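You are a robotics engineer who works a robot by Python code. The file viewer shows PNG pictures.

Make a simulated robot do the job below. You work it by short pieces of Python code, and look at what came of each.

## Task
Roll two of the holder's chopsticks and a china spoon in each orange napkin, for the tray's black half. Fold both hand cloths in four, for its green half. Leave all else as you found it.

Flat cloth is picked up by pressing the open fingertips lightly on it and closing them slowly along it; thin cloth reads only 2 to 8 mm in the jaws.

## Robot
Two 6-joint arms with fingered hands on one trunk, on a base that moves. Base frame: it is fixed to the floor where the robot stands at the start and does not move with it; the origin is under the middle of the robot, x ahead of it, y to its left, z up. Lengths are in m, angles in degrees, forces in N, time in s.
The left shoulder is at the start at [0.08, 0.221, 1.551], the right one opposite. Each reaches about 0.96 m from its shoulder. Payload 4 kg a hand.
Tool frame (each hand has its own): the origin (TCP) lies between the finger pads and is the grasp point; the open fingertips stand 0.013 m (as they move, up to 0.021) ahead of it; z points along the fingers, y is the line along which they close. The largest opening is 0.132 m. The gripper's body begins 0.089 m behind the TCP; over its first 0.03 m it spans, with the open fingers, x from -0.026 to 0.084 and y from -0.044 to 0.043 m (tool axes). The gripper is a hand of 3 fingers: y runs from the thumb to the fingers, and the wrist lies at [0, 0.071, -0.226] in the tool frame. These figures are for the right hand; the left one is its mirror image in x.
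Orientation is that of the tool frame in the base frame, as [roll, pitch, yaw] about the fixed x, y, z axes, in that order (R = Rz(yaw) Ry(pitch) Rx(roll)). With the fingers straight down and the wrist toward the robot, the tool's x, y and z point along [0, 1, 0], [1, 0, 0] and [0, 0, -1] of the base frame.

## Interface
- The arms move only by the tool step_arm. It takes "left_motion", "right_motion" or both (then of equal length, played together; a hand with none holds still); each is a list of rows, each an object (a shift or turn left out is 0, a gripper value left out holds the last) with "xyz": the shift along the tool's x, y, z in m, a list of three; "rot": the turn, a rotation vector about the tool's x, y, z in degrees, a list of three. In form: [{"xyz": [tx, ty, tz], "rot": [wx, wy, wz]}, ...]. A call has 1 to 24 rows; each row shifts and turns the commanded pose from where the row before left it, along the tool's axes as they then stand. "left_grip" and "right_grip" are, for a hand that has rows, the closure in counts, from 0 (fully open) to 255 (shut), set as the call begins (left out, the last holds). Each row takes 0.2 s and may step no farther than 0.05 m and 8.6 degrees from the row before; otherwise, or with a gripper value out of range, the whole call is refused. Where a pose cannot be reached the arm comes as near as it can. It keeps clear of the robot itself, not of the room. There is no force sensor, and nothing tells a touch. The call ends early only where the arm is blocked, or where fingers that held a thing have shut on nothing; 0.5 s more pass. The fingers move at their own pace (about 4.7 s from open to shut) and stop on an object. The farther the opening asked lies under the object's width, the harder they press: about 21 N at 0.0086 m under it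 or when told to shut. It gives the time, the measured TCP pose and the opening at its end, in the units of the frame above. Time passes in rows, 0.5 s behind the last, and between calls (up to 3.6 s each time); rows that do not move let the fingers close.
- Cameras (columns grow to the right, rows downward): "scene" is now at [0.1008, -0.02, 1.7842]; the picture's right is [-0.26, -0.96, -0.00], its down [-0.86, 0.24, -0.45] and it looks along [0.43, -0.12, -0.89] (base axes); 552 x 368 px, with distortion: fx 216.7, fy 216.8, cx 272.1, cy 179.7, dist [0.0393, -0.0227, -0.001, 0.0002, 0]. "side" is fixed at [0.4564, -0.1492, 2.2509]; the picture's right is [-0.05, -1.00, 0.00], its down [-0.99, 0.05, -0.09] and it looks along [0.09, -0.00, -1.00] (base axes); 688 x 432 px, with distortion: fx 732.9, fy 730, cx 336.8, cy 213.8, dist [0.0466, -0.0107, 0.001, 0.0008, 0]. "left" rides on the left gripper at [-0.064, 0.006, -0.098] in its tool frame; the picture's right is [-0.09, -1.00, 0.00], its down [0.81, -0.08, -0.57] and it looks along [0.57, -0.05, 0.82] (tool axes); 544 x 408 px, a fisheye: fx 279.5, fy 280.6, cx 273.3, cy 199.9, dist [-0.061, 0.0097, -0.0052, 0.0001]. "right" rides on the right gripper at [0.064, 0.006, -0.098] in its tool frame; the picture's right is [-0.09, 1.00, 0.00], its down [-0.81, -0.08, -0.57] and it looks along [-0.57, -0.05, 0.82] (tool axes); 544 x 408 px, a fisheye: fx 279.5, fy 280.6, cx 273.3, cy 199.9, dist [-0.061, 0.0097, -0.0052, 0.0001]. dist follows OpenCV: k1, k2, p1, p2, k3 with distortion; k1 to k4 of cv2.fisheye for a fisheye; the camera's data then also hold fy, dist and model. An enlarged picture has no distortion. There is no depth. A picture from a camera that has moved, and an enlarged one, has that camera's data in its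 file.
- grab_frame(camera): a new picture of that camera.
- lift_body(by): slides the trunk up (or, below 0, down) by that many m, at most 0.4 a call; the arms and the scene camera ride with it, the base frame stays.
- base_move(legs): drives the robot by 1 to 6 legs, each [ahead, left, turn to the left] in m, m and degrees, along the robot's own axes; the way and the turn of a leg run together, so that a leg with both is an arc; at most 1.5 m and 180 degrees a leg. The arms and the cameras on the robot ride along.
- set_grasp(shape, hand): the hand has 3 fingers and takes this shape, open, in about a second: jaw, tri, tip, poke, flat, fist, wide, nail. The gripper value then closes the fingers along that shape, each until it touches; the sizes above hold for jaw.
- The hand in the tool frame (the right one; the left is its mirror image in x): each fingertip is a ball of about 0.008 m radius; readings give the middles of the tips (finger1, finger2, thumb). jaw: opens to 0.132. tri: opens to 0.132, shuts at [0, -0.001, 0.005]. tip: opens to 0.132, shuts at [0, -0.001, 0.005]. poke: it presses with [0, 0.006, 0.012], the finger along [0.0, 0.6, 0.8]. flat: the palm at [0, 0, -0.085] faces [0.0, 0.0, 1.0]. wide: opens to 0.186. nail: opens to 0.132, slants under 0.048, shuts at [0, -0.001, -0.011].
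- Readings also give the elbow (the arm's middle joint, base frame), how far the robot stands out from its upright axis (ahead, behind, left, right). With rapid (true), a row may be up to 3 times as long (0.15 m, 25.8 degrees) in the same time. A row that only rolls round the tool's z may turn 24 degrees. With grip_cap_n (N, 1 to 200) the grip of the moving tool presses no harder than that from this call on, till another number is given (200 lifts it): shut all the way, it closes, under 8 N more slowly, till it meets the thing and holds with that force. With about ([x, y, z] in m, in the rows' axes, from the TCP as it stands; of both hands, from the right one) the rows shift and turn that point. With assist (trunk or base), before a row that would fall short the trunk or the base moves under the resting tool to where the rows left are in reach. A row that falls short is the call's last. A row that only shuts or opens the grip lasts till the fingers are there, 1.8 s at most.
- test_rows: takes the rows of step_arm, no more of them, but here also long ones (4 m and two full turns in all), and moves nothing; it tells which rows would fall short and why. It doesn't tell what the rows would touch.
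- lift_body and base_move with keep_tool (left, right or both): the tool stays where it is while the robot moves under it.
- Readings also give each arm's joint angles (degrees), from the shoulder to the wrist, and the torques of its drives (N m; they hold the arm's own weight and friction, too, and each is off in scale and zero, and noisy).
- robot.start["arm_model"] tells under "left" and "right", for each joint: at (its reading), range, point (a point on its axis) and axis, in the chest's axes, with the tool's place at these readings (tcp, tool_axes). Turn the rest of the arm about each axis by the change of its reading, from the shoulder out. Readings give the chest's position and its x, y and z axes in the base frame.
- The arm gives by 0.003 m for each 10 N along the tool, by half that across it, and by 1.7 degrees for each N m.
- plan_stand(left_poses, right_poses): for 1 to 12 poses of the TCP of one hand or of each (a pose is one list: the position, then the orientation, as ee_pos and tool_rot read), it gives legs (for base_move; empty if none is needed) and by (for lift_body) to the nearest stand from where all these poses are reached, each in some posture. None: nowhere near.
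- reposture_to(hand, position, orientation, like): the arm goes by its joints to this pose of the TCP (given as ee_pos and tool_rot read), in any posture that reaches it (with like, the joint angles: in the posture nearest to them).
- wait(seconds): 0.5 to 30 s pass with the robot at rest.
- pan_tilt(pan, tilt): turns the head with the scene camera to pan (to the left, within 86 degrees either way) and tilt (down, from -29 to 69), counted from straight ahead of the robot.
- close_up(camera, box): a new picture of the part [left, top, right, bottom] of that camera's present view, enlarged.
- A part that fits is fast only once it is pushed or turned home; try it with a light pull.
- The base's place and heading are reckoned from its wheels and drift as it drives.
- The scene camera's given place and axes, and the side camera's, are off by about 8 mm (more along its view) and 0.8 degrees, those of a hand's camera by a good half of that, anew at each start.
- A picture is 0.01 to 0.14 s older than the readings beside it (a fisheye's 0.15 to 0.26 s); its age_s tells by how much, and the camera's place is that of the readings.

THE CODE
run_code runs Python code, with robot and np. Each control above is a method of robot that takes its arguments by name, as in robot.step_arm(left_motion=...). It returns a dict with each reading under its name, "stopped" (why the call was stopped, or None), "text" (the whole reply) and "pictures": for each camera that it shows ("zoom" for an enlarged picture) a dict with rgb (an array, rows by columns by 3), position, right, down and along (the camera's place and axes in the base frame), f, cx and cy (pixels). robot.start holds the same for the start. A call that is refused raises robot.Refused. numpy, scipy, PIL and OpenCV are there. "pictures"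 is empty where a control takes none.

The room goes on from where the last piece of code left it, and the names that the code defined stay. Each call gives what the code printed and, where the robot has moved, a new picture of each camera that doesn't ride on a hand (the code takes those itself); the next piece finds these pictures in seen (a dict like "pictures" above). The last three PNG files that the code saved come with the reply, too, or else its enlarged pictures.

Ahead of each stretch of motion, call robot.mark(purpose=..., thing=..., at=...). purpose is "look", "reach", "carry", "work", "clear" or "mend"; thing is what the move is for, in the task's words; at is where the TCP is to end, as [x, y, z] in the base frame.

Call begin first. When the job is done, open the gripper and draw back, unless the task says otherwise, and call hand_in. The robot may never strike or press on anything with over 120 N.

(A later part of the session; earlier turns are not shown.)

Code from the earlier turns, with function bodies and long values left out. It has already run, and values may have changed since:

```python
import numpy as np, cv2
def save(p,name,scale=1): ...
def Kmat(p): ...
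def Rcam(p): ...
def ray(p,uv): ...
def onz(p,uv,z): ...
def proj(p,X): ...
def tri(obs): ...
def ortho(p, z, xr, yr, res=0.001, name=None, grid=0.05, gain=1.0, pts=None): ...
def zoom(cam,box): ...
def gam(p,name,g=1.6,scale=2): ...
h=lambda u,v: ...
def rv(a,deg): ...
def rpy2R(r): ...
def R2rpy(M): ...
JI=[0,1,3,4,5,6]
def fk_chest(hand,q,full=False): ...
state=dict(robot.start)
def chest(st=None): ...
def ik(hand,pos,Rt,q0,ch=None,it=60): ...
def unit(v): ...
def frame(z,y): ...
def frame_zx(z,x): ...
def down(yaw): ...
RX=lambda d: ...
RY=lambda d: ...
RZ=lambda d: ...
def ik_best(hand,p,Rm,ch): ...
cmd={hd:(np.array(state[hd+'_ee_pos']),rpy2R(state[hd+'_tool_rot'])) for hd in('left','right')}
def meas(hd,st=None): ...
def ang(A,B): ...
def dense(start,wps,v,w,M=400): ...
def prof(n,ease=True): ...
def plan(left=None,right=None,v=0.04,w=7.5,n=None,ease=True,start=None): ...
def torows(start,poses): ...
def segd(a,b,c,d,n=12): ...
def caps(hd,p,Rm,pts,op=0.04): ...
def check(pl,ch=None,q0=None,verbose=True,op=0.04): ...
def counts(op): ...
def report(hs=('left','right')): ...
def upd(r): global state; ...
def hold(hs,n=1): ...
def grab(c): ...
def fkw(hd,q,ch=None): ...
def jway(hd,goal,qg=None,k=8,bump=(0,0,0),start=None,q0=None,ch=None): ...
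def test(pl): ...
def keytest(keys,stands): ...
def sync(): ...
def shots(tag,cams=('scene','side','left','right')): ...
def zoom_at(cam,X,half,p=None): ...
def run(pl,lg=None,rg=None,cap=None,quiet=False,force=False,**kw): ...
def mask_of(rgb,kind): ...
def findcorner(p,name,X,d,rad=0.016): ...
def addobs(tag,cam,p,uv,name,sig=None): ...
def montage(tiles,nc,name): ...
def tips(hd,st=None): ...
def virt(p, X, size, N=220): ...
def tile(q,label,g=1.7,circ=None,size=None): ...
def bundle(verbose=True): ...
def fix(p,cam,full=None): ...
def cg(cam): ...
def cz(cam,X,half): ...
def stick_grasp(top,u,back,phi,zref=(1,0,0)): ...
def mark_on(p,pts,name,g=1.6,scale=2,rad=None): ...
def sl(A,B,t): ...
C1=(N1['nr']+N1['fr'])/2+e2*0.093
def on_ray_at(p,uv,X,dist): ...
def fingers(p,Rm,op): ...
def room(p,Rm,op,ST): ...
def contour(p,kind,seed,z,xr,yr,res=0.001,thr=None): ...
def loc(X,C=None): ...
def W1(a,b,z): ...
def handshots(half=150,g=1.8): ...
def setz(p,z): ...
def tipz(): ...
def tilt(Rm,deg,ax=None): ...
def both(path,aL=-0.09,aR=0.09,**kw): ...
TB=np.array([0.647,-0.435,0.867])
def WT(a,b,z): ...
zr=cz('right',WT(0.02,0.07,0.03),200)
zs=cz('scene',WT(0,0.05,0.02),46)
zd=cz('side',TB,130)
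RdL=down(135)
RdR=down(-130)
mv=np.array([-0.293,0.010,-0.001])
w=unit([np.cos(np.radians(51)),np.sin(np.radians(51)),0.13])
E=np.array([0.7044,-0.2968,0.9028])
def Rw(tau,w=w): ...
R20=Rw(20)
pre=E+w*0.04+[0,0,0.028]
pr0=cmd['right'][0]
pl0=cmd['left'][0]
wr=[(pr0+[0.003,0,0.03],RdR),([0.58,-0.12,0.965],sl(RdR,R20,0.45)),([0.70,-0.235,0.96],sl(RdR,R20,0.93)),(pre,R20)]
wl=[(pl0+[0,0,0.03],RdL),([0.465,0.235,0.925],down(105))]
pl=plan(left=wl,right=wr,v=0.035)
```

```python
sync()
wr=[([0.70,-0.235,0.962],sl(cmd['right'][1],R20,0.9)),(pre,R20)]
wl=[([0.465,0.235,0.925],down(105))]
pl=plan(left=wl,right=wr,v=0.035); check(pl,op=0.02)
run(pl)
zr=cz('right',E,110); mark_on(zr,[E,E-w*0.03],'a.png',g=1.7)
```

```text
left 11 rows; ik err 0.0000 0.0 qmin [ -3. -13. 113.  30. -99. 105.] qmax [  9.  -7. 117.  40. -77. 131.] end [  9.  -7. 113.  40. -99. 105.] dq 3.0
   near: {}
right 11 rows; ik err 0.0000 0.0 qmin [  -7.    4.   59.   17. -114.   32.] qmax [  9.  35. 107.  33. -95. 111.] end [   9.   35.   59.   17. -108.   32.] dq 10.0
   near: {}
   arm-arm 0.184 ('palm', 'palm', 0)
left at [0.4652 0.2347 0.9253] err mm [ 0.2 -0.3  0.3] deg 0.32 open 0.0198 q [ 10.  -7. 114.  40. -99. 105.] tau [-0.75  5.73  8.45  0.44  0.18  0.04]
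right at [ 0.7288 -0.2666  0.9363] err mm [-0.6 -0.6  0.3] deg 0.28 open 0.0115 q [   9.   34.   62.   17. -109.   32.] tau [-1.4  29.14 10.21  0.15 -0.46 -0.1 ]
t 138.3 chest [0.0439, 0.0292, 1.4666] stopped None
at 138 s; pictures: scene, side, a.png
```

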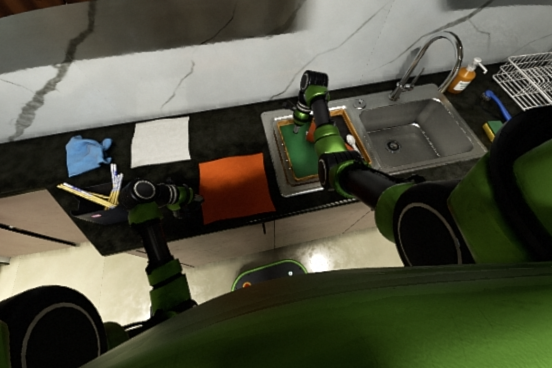

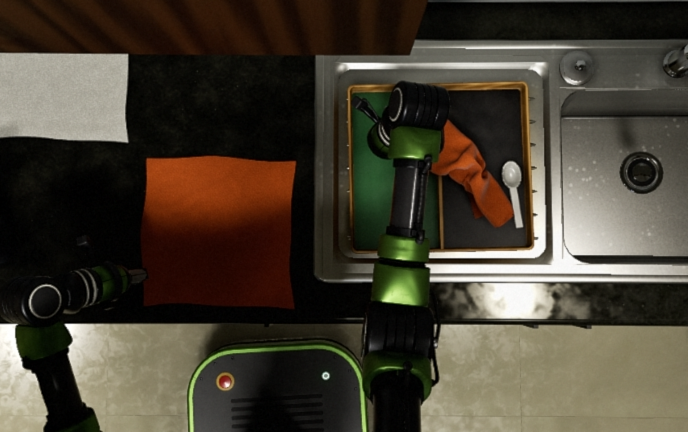

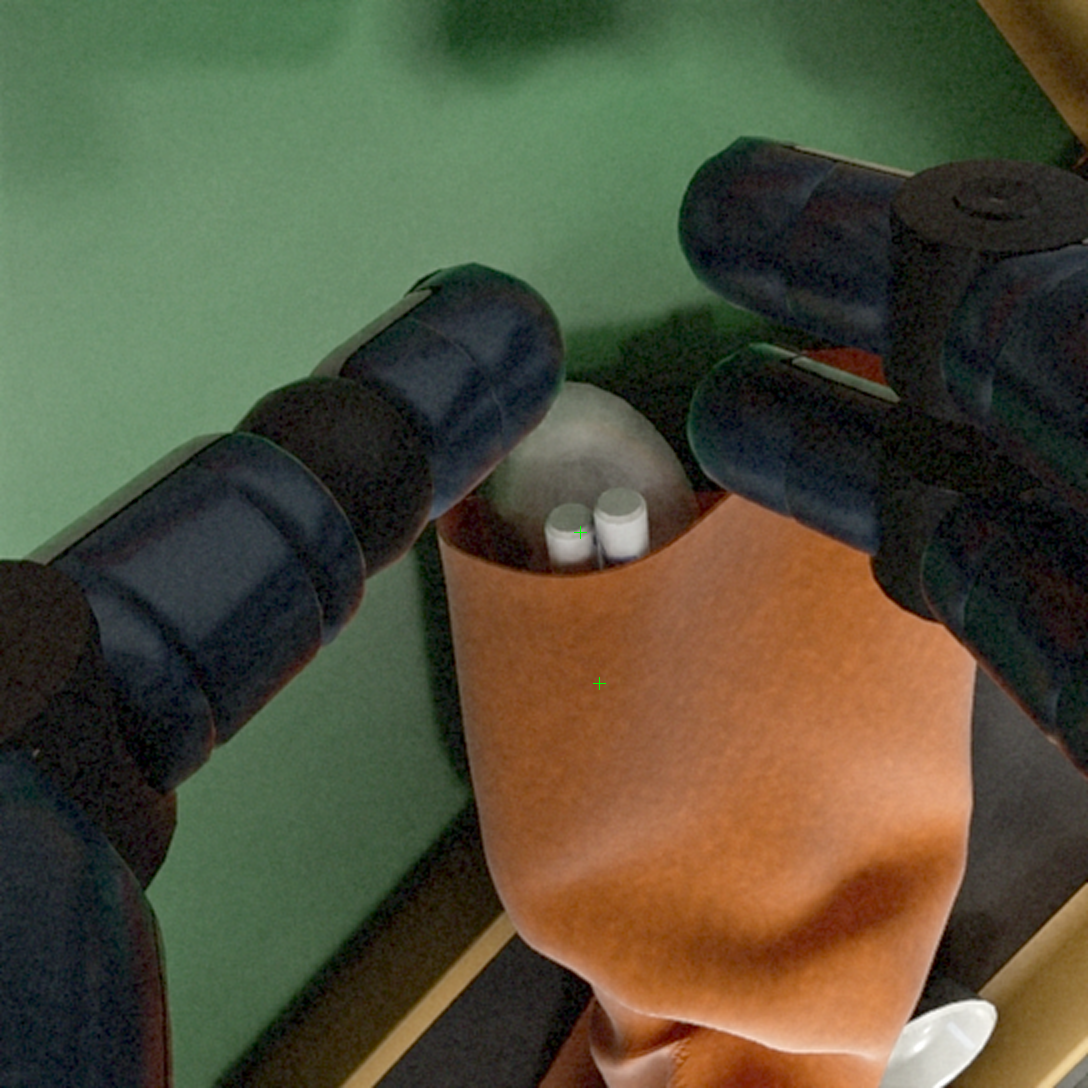

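```python
Ea,ea=tri([(zs,h(316,234)),(zd,h(310,264)),(zr,h(620,505))]); Eb,eb=tri([(zs,h(314,254)),(zd,h(302,286)),(zr,h(569,520))]); print(Ea,ea,Eb,eb)
Ea=on_ray_at(zr,h(620,505),Ea,0)[0]; Eb=on_ray_at(zr,h(569,520),Eb,0)[0]; E=(Ea+Eb)/2; print(E,R20.T@(Ea-Eb))
sync(); zt=R20[:,2]
s0=E-w*0.027-zt*0.008
pl=plan(right=[(E-w*0.005-zt*0.03,R20),(s0-zt*0.008,R20),(s0,R20),(s0-w*0.012,R20),(s0-w*0.033-zt*0.0012,R20)],v=0.008); check(pl,op=0.012)
run(pl)
zr=cz('right',E-w*0.02,110); mark_on(zr,[E,E-w*0.03],'a.png',g=1.7)
```

```text
[ 0.709477   -0.2991792   0.90158801] [0.0001, 0.0012, 0.0011] [ 0.70279629 -0.29642512  0.89838132] [0.0003, 0.0017, 0.0014]
[ 0.70724597 -0.29838789  0.90015229] [ 0.00238969  0.00728539 -0.00051367]
right 17 rows; ik err 0.0000 0.0 qmin [   9.   27.   61.   15. -111.   23.] qmax [  18.   34.   67.   17. -108.   32.] end [  18.   27.   67.   15. -110.   23.] dq 2.0
   near: {}
right at [ 0.6669 -0.343   0.9018] err mm [0.2 0.5 0.8] deg 0.24 open 0.0118 q [  18.   26.   68.   15. -111.   23.] tau [-1.34 24.5   9.22  0.04 -0.45  0.12]
t 142.2 chest [0.0433, 0.0292, 1.4666] stopped None
at 142 s; pictures: scene, side, a.png
```

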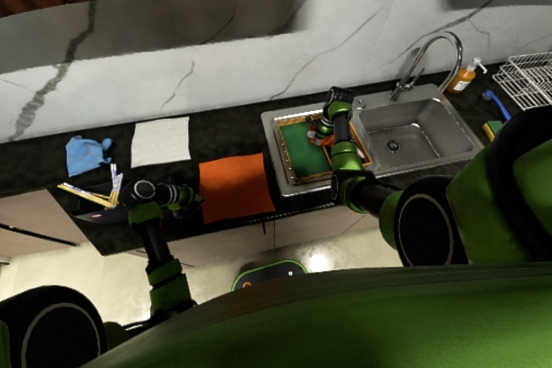

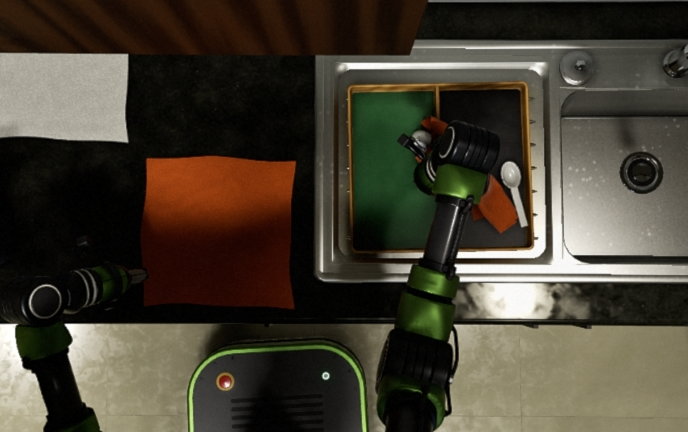

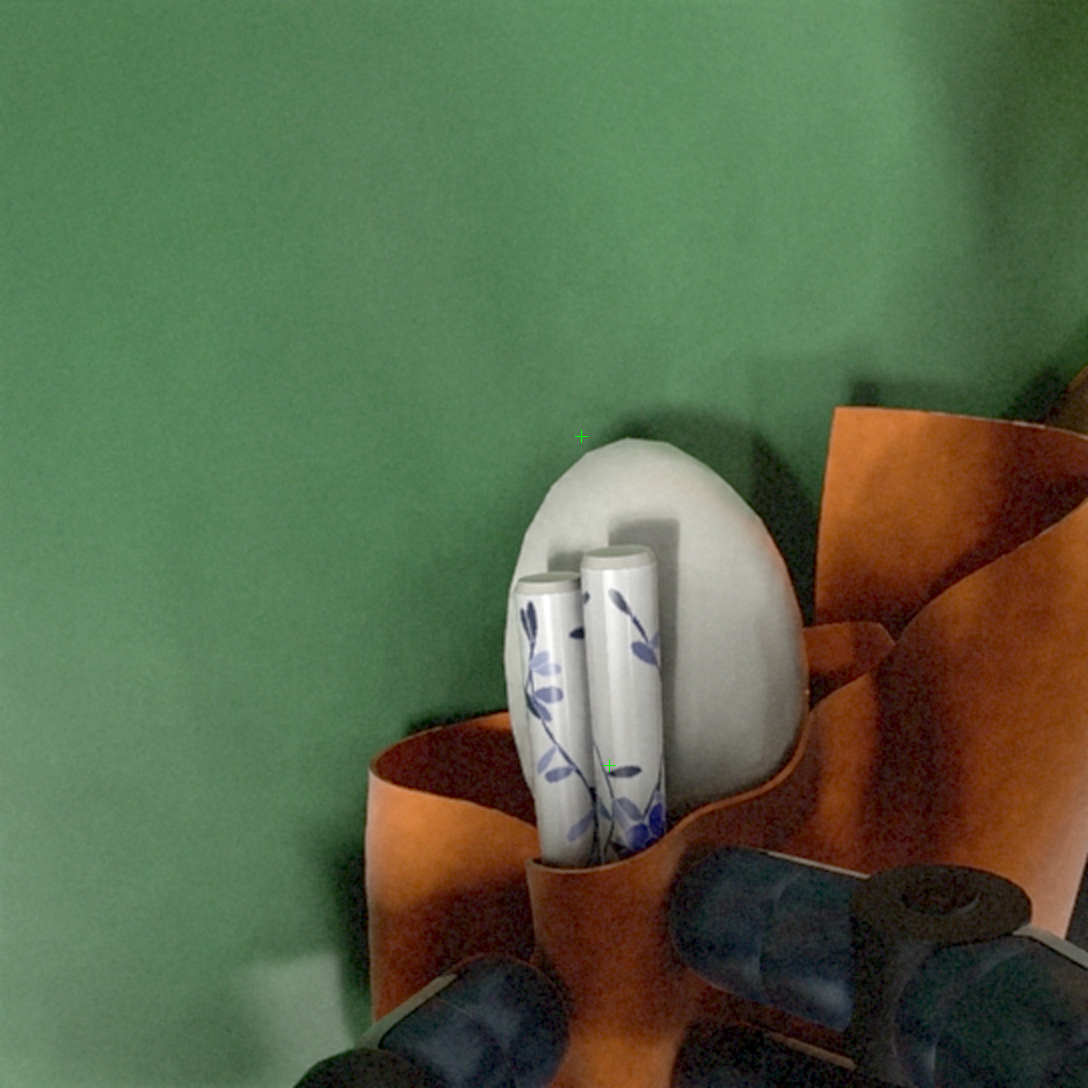

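```python
sync(); p0=cmd['right'][0]
run(plan(right=[(p0-zt*0.014+[0,0,0.004],R20)],n=2,ease=False))
run(plan(right=[(E-w*0.024-zt*0.024,R20)],v=0.012),rg=counts(0.027))
zr=cz('right',E-w*0.02,100); mark_on(zr,[E-w*0.01,E-w*0.04],'a.png',g=1.5)
zs=cz('scene',E,46); gam(zs,'b.png',1.6); zd=cz('side',TB,130); mark_on(zd,[],'c.png')
```

```text
right at [ 0.6618 -0.3416  0.9177] err mm [-0.3 -0.3 -1.1] deg 0.30 open 0.0121 q [  18.   26.   72.   15. -114.   24.] tau [-1.13 26.02 10.5   0.22 -0.69 -0.04]
t 143.7 chest [0.0433, 0.0291, 1.4666] stopped None
right at [ 0.6839 -0.3144  0.919 ] err mm [-0.2 -0.4 -0.4] deg 0.15 open 0.0276 q [  15.   28.   69.   16. -112.   27.] tau [-1.77 25.53 10.56  0.14 -0.5  -0.03]
t 144.8 chest [0.0437, 0.0292, 1.4666] stopped None
at 145 s; pictures: scene, side, a.png, b.png, c.png
```

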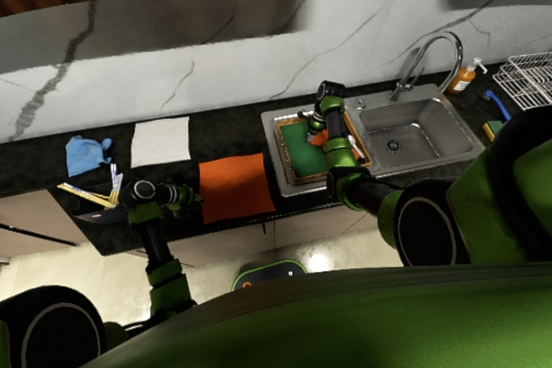

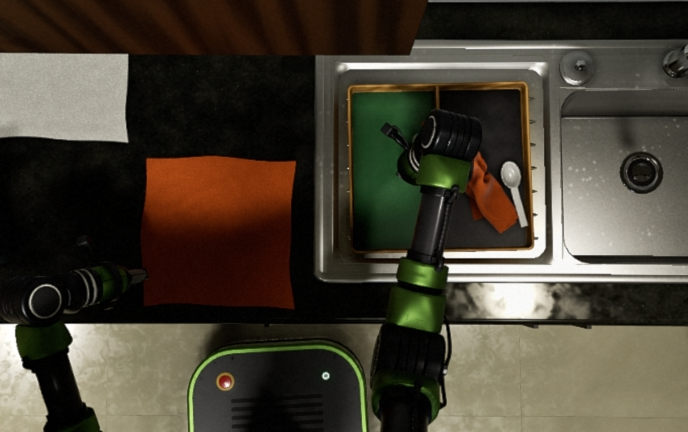

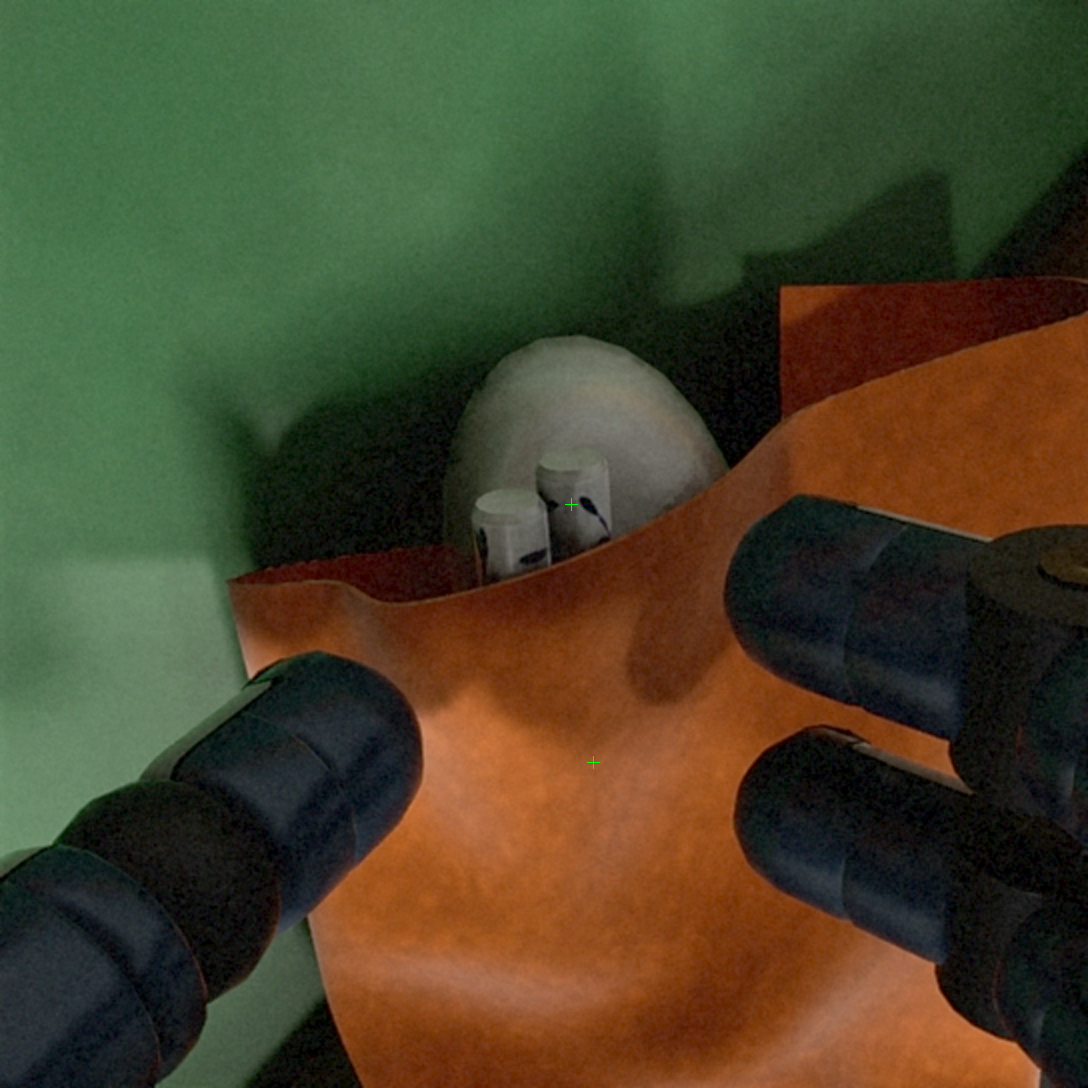

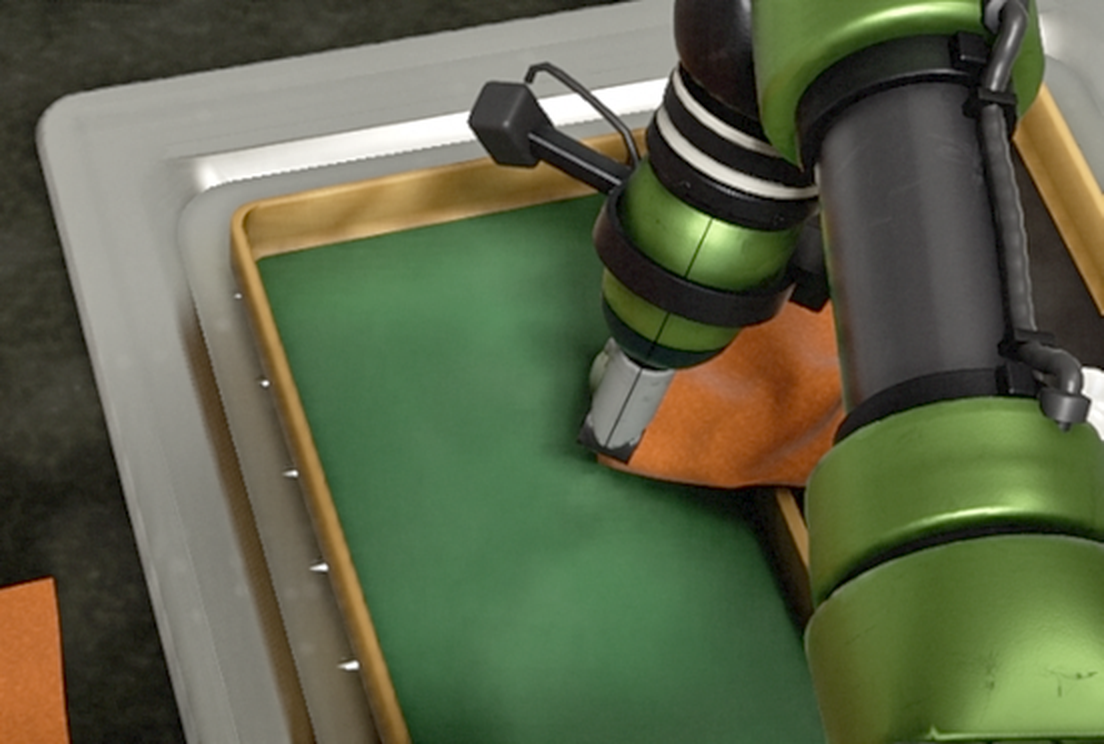

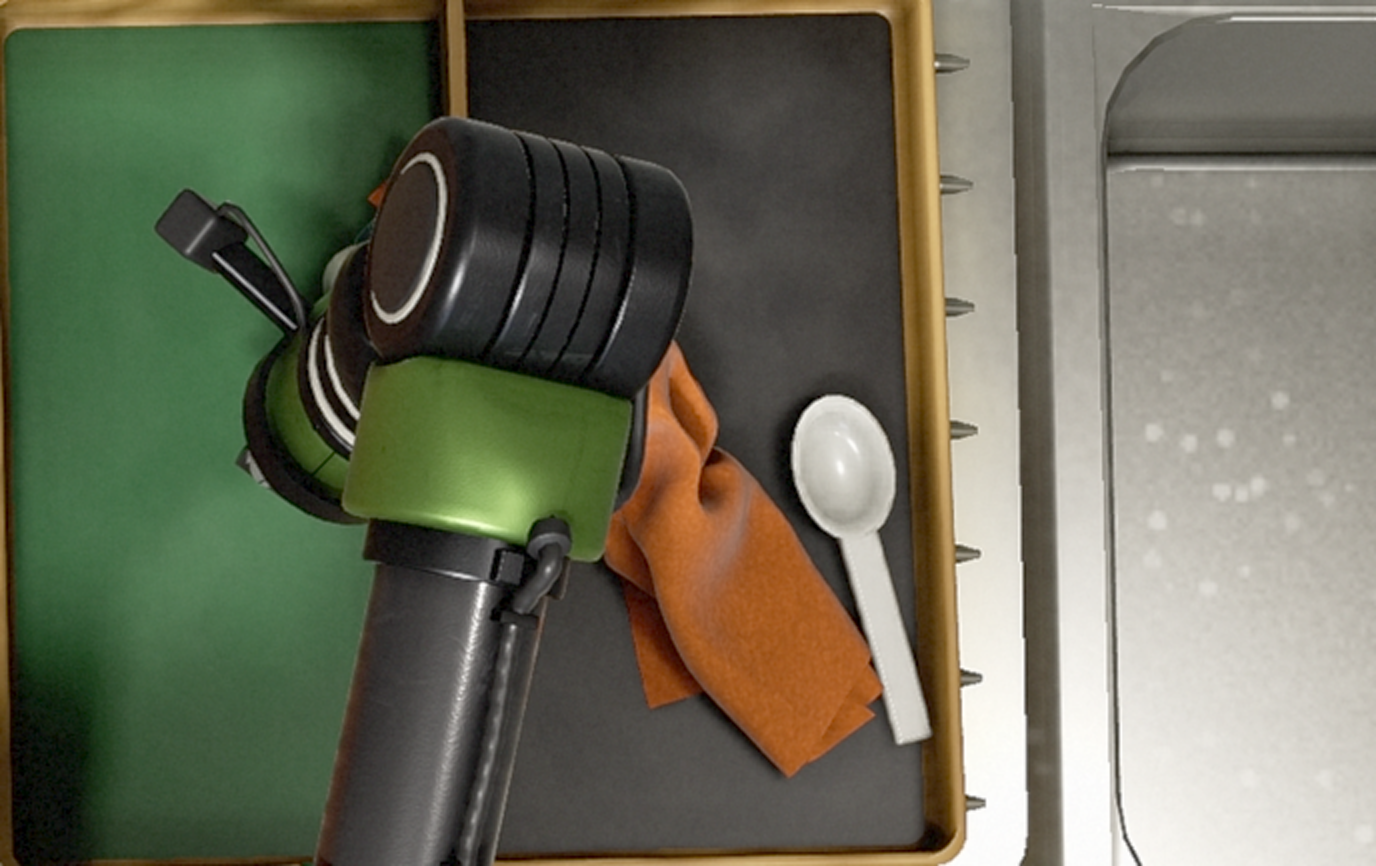

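```python
zq=cz('right',E-w*0.01,50); mark_on(zq,[],'a.png',g=1.8)
print(zr['f'],zr['cx'],zq['f'])
for nme,uv,wd in(('a',(573,460),71),('b',(510,503),74)):
    d=ray(zr,h(*uv))[0]
    for dia in(0.0072,0.0076):
        rng_=dia/(wd/2/zr['f'])/(d@zr['along']); print(nme,dia,(zr['position']+d*rng_).round(4))
    print(onz(zr,h(*uv),0.9).round(4))
print('diam check',[ (wd/2/zr0f) for wd,zr0f in()])
for tau,yaw in((30,23),(35,23),(40,23),(25,-23)):
    Rm=Rw(tau)@rv([0,0,1],-yaw); print(tau,yaw,Rm[:,1].round(2),ik('right',E,Rm,state['right_joint angles'])[:3])
```

```text
665.4 269.7 1423.2
a 0.0072 [ 0.705  -0.3067  0.8911]
a 0.0076 [ 0.7058 -0.3097  0.884 ]
[ 0.704  -0.3029  0.9   ]
b 0.0072 [ 0.6974 -0.3024  0.8958]
b 0.0076 [ 0.6977 -0.3052  0.889 ]
[ 0.6971 -0.3007  0.9   ]
diam check []
30 23 [ 0.83 -0.25  0.51] (array([   7.70723704,   27.13053136,    0.        ,   65.64530971,
         -2.31006781, -102.93732624,   11.4179017 ]), np.float64(8.393166783145481e-07), np.float64(4.2254124278833216e-05))
35 23 [ 0.79 -0.23  0.57] (array([  6.54083163,  24.18036057,   0.        ,  69.32966239,
        -4.64686325, -99.5655885 ,  13.3283781 ]), np.float64(1.5081904385951735e-06), np.float64(6.748164402573705e-05))
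40 23 [ 0.74 -0.2   0.64] (array([  5.31646346,  21.49089517,   0.        ,  72.19908908,
        -7.17822737, -95.7835673 ,  15.44441599]), np.float64(3.862083621675159e-06), np.float64(0.00016111916853883202))
25 -23 [ 0.37 -0.87  0.34] (array([ 13.83715956,  25.5999567 ,   0.        ,  67.54868001,
        25.35707854, -94.91159169,  45.73190109]), np.float64(1.1691105158990046e-06), np.float64(4.257453531102923e-05))
at 145 s; pictures: a.png
```

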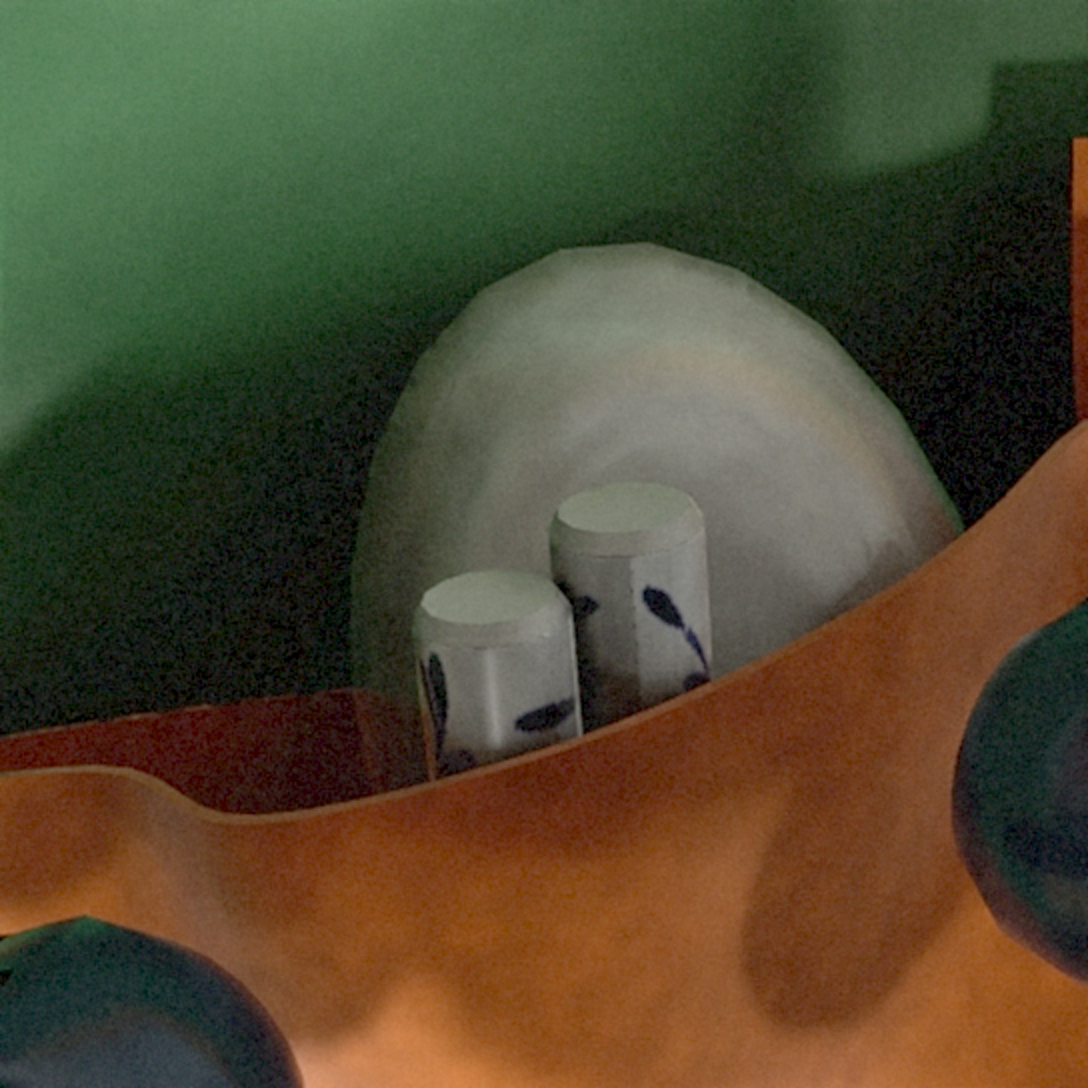

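```python
E=(np.array([0.7046,-0.3048,0.896])+np.array([0.6973,-0.302,0.897]))/2
Rd=Rw(24)@rv([0,0,1],-26); off=np.array([-0.006,0,0.0045])
def tcp_for(X,Rm,off): return X-Rm@off
g0=tcp_for(E-w*0.0045,Rd,off)
sync(); pl=plan(right=[(g0+w*0.016+[0,0,0.016],sl(cmd['right'][1],Rd,0.7)),(g0+w*0.016+[0,0,0.004],Rd)],v=0.012,w=6); check(pl,op=0.027); run(pl)
zq2=cz('right',E,70); mark_on(zq2,[E],'a.png',g=1.8); gam(cz('scene',E,46),'b.png',1.7)
```

```text
right 7 rows; ik err 0.0000 0.0 qmin [   8.   29.   61.   -1. -111.    8.] qmax [  14.   31.   67.   15. -108.   26.] end [   8.   31.   61.   -1. -108.    8.] dq 5.0
   near: {}
right at [ 0.7082 -0.2874  0.9058] err mm [0.2 0.6 0.1] deg 0.17 open 0.0276 q [   8.   30.   63.   -1. -108.    8.] tau [-2.170e+00  2.713e+01  1.051e+01 -1.800e-01 -4.900e-01 -2.000e-02]
t 146.6 chest [0.0438, 0.0293, 1.4666] stopped None
at 147 s; pictures: scene, side, a.png, b.png
```

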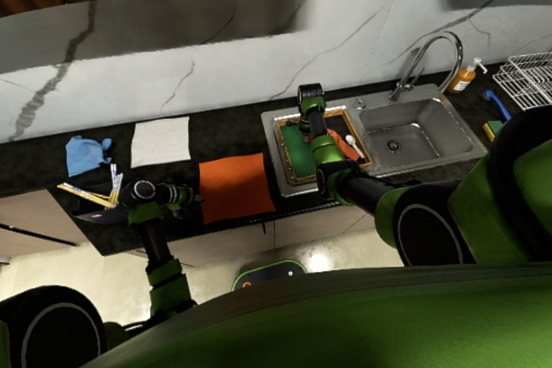

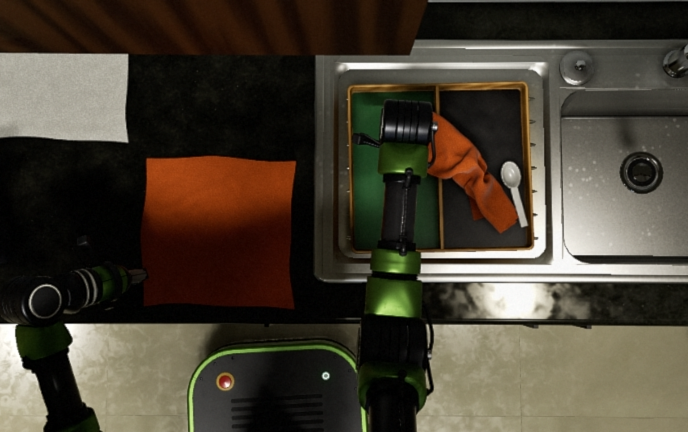

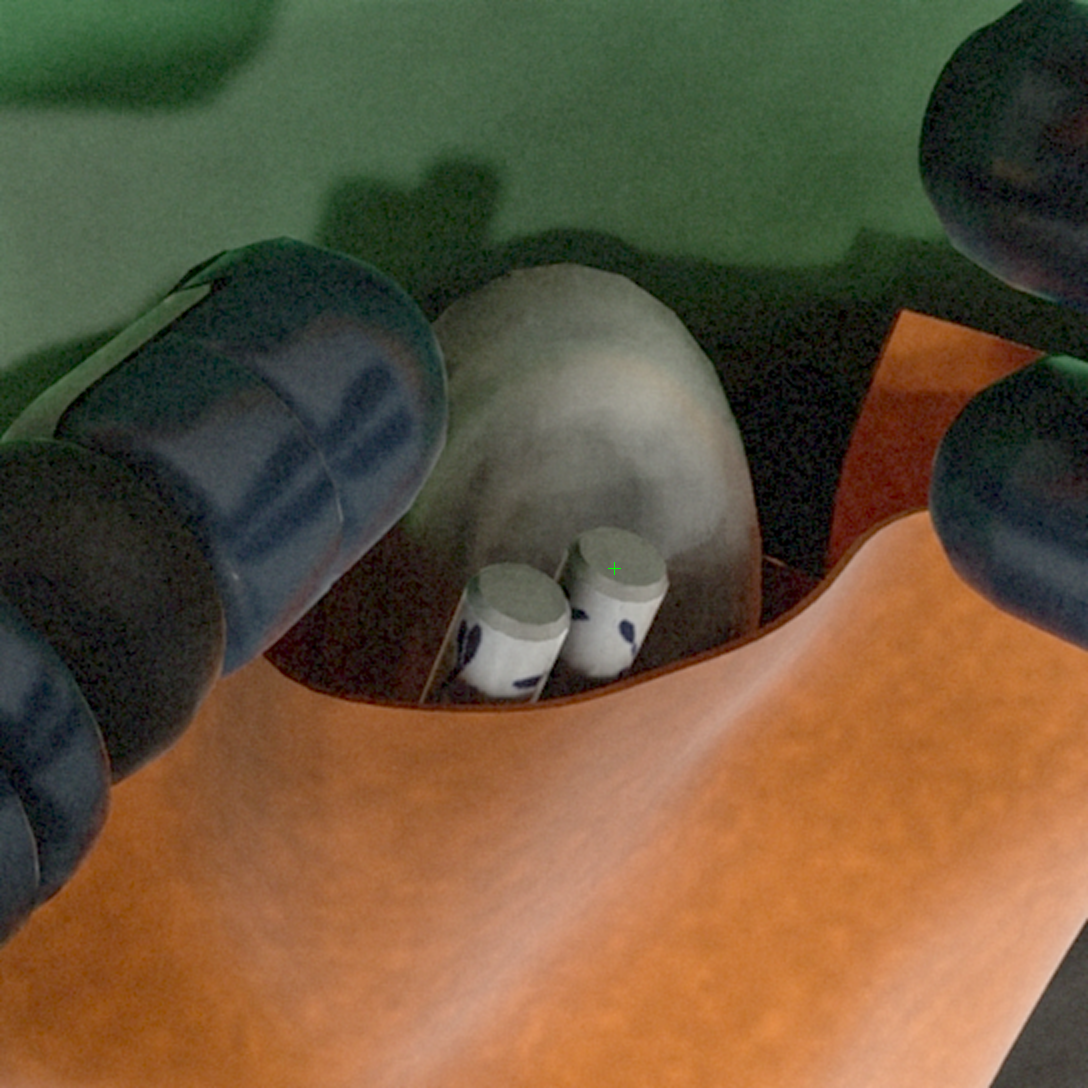

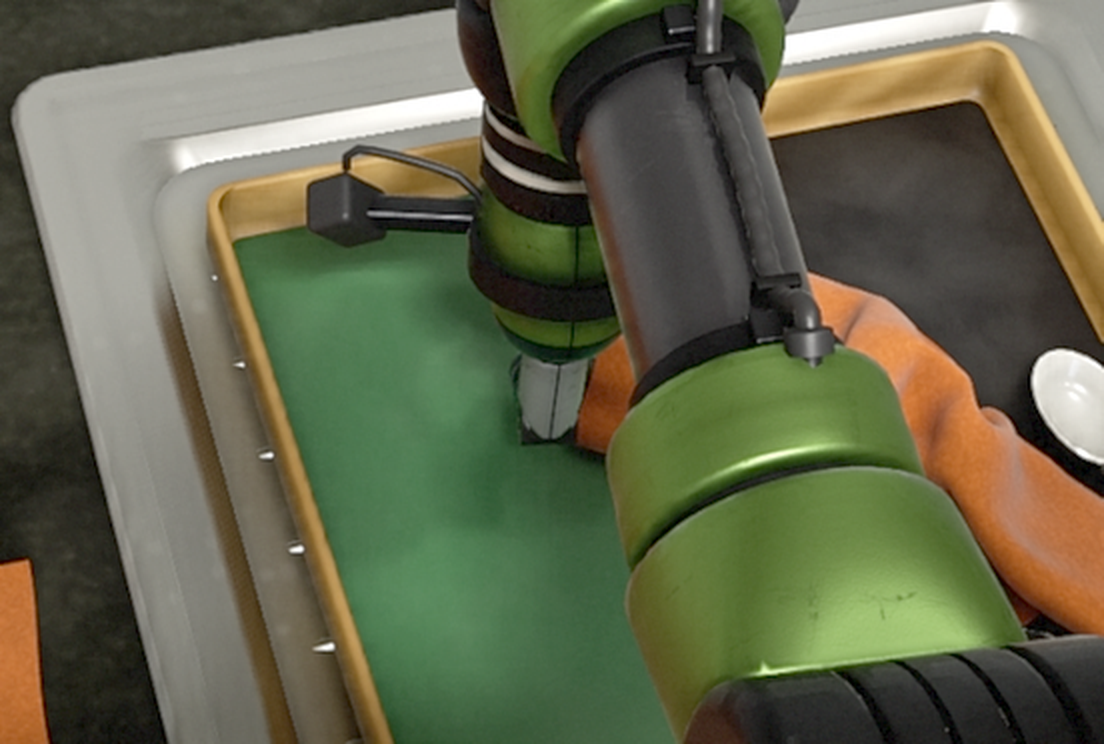

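```python
import inspect
for nm,(ua,ub) in dict(zq=((628,508),(490,597)),zr=((573,460),(510,503)),zq2=((620,560),(522,594))).items():
    print(nm, globals()[nm]['position'])
print(tri([(zq,h(628,508)),(zq2,h(620,560))]))
print(tri([(zq,h(490,597)),(zq2,h(522,594))]))
print(tri([(zr,h(573,460)),(zq2,h(620,560))]))
print(tri([(zr,h(510,503)),(zq2,h(522,594))]))
gam(zq2,'a.png'); gam(zq,'b.png'); gam(zr,'c.png')
```

```text
zq [ 0.691157   -0.25241038  1.01832765]
zr [ 0.691157   -0.25241038  1.01832765]
zq2 [ 0.68778618 -0.2088346   0.99049519]
(array([ 0.70326809, -0.30529717,  0.89425189]), [0.0014, 0.0014])
(array([ 0.69620791, -0.30243064,  0.89507886]), [0.0012, 0.0012])
(array([ 0.70328416, -0.3054304 ,  0.89411861]), [0.0014, 0.0014])
(array([ 0.69623613, -0.30292656,  0.89457282]), [0.0012, 0.0012])
at 147 s; pictures: a.png, b.png, c.png
```

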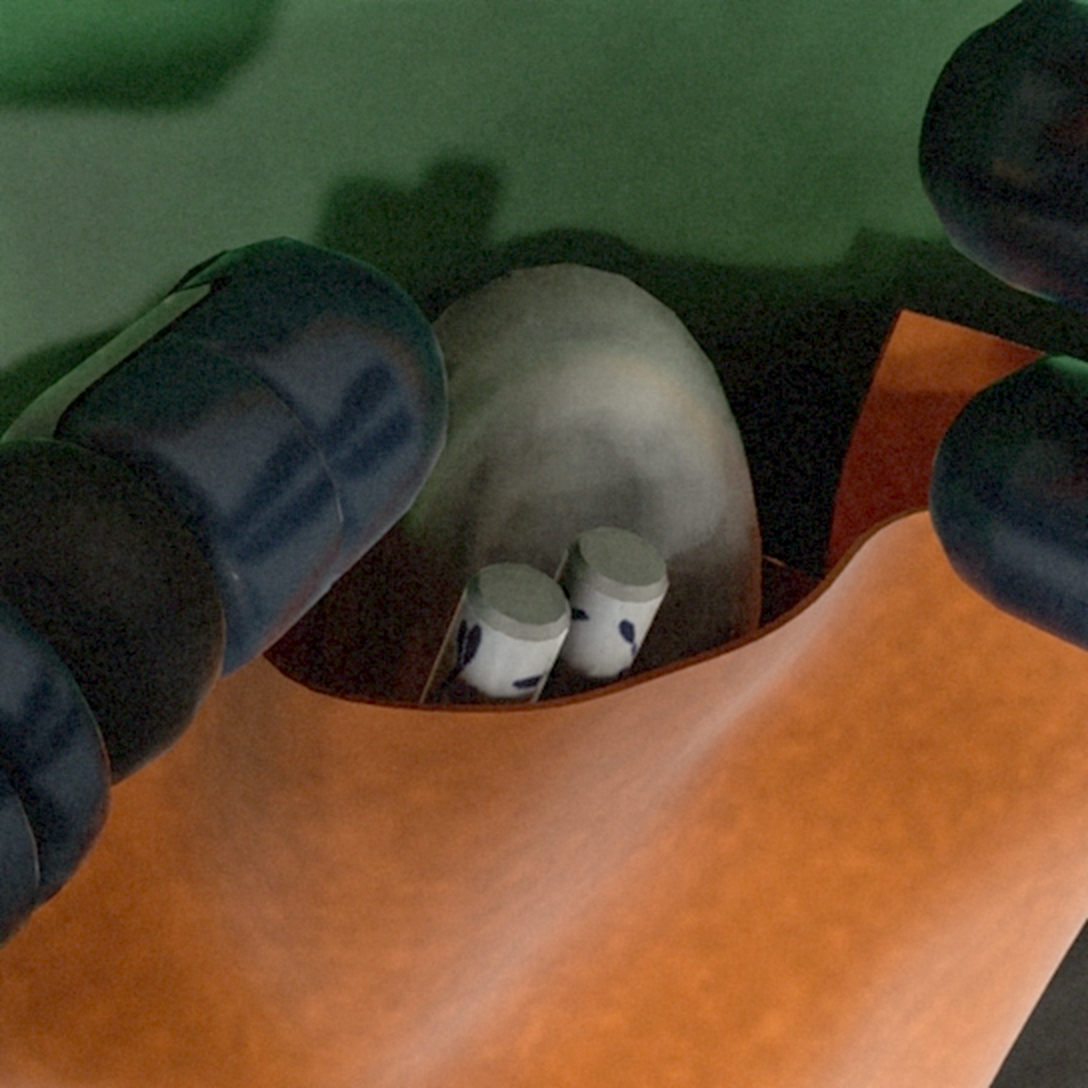

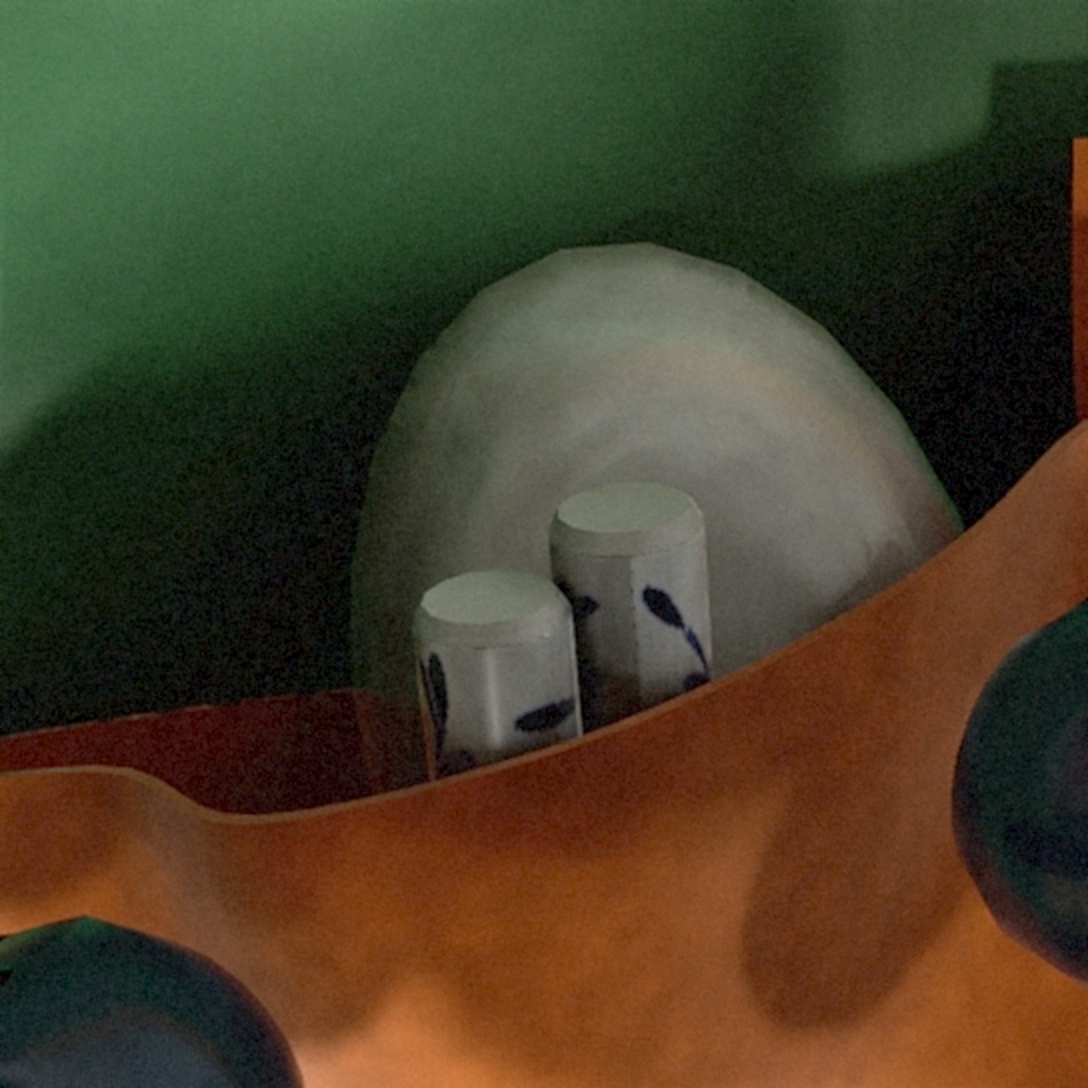

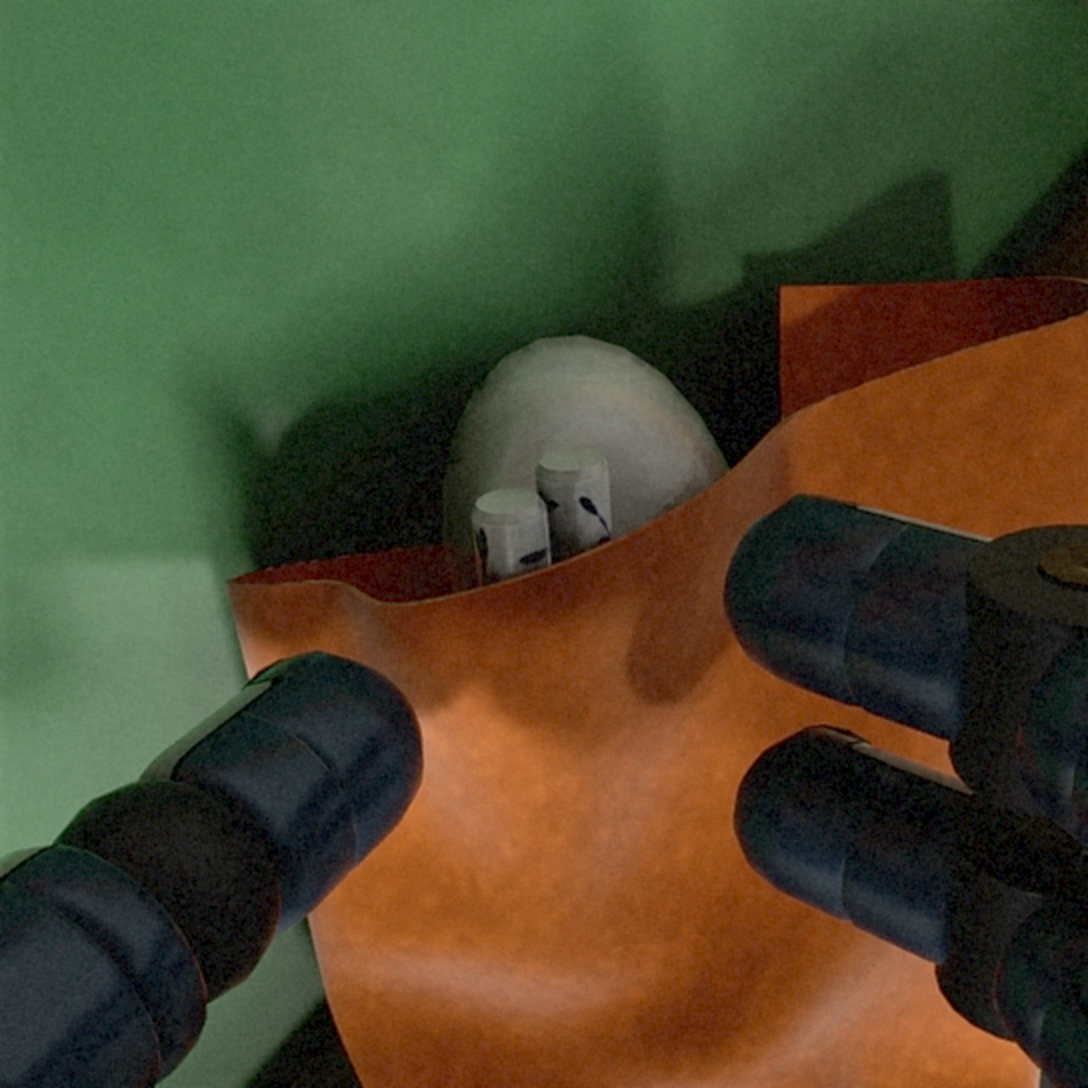

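```python
Ea=np.array([0.7033,-0.3053,0.8942]); Eb=np.array([0.6962,-0.3027,0.8947]); E=(Ea+Eb)/2
print('w',w,'off',off); 
g0=tcp_for(E-w*0.0052,Rd,off); print('g0',g0,'now',meas('right')[0])
T=tips('right'); print(T)
n_=unit(np.cross(w,[0,0,1.])); up_=np.cross(n_,w)
rel=lambda X:np.array([(X-E)@w,(X-E)@n_,(X-E)@up_]).T*1000
print('tips now rel',rel(T).round(1))
print('tips at g0',rel(T-meas('right')[0]+g0).round(1))
for op in (0.014,):
    a=op/2+0.0085; print('closed',rel(g0+np.array([[0.012,a,0.005],[-0.012,a,0.005],[0,-a,0.004]])@Rd.T).round(1))
print(rel(np.array([Ea,Eb])).round(1))
mark_on(zq2,list(T)+[Ea,Eb],'a.png')
```

```text
w [0.6240691  0.77066116 0.12891523] off [-0.006   0.      0.0045]
g0 [ 0.6963338  -0.30149212  0.89749062] now [ 0.7082 -0.2874  0.9058]
[[ 0.73156808 -0.28150828  0.90857862]
 [ 0.72684232 -0.30429625  0.91053718]
 [ 0.68934119 -0.28286507  0.89172307]]
tips now rel [[ 39.   10.6   9.2]
 [ 18.8  21.2  13.8]
 [  9.4 -21.4  -4. ]]
tips at g0 [[ 19.7  10.2   3.3]
 [ -0.6  20.9   7.9]
 [ -9.9 -21.7  -9.8]]
closed [[ 17.8   5.7   2. ]
 [ -3.8  15.3   6.3]
 [ -6.6 -15.3  -6.3]]
[[ 1.2  3.6 -0.4]
 [-1.2 -3.6  0.4]]
at 147 s; pictures: a.png
```

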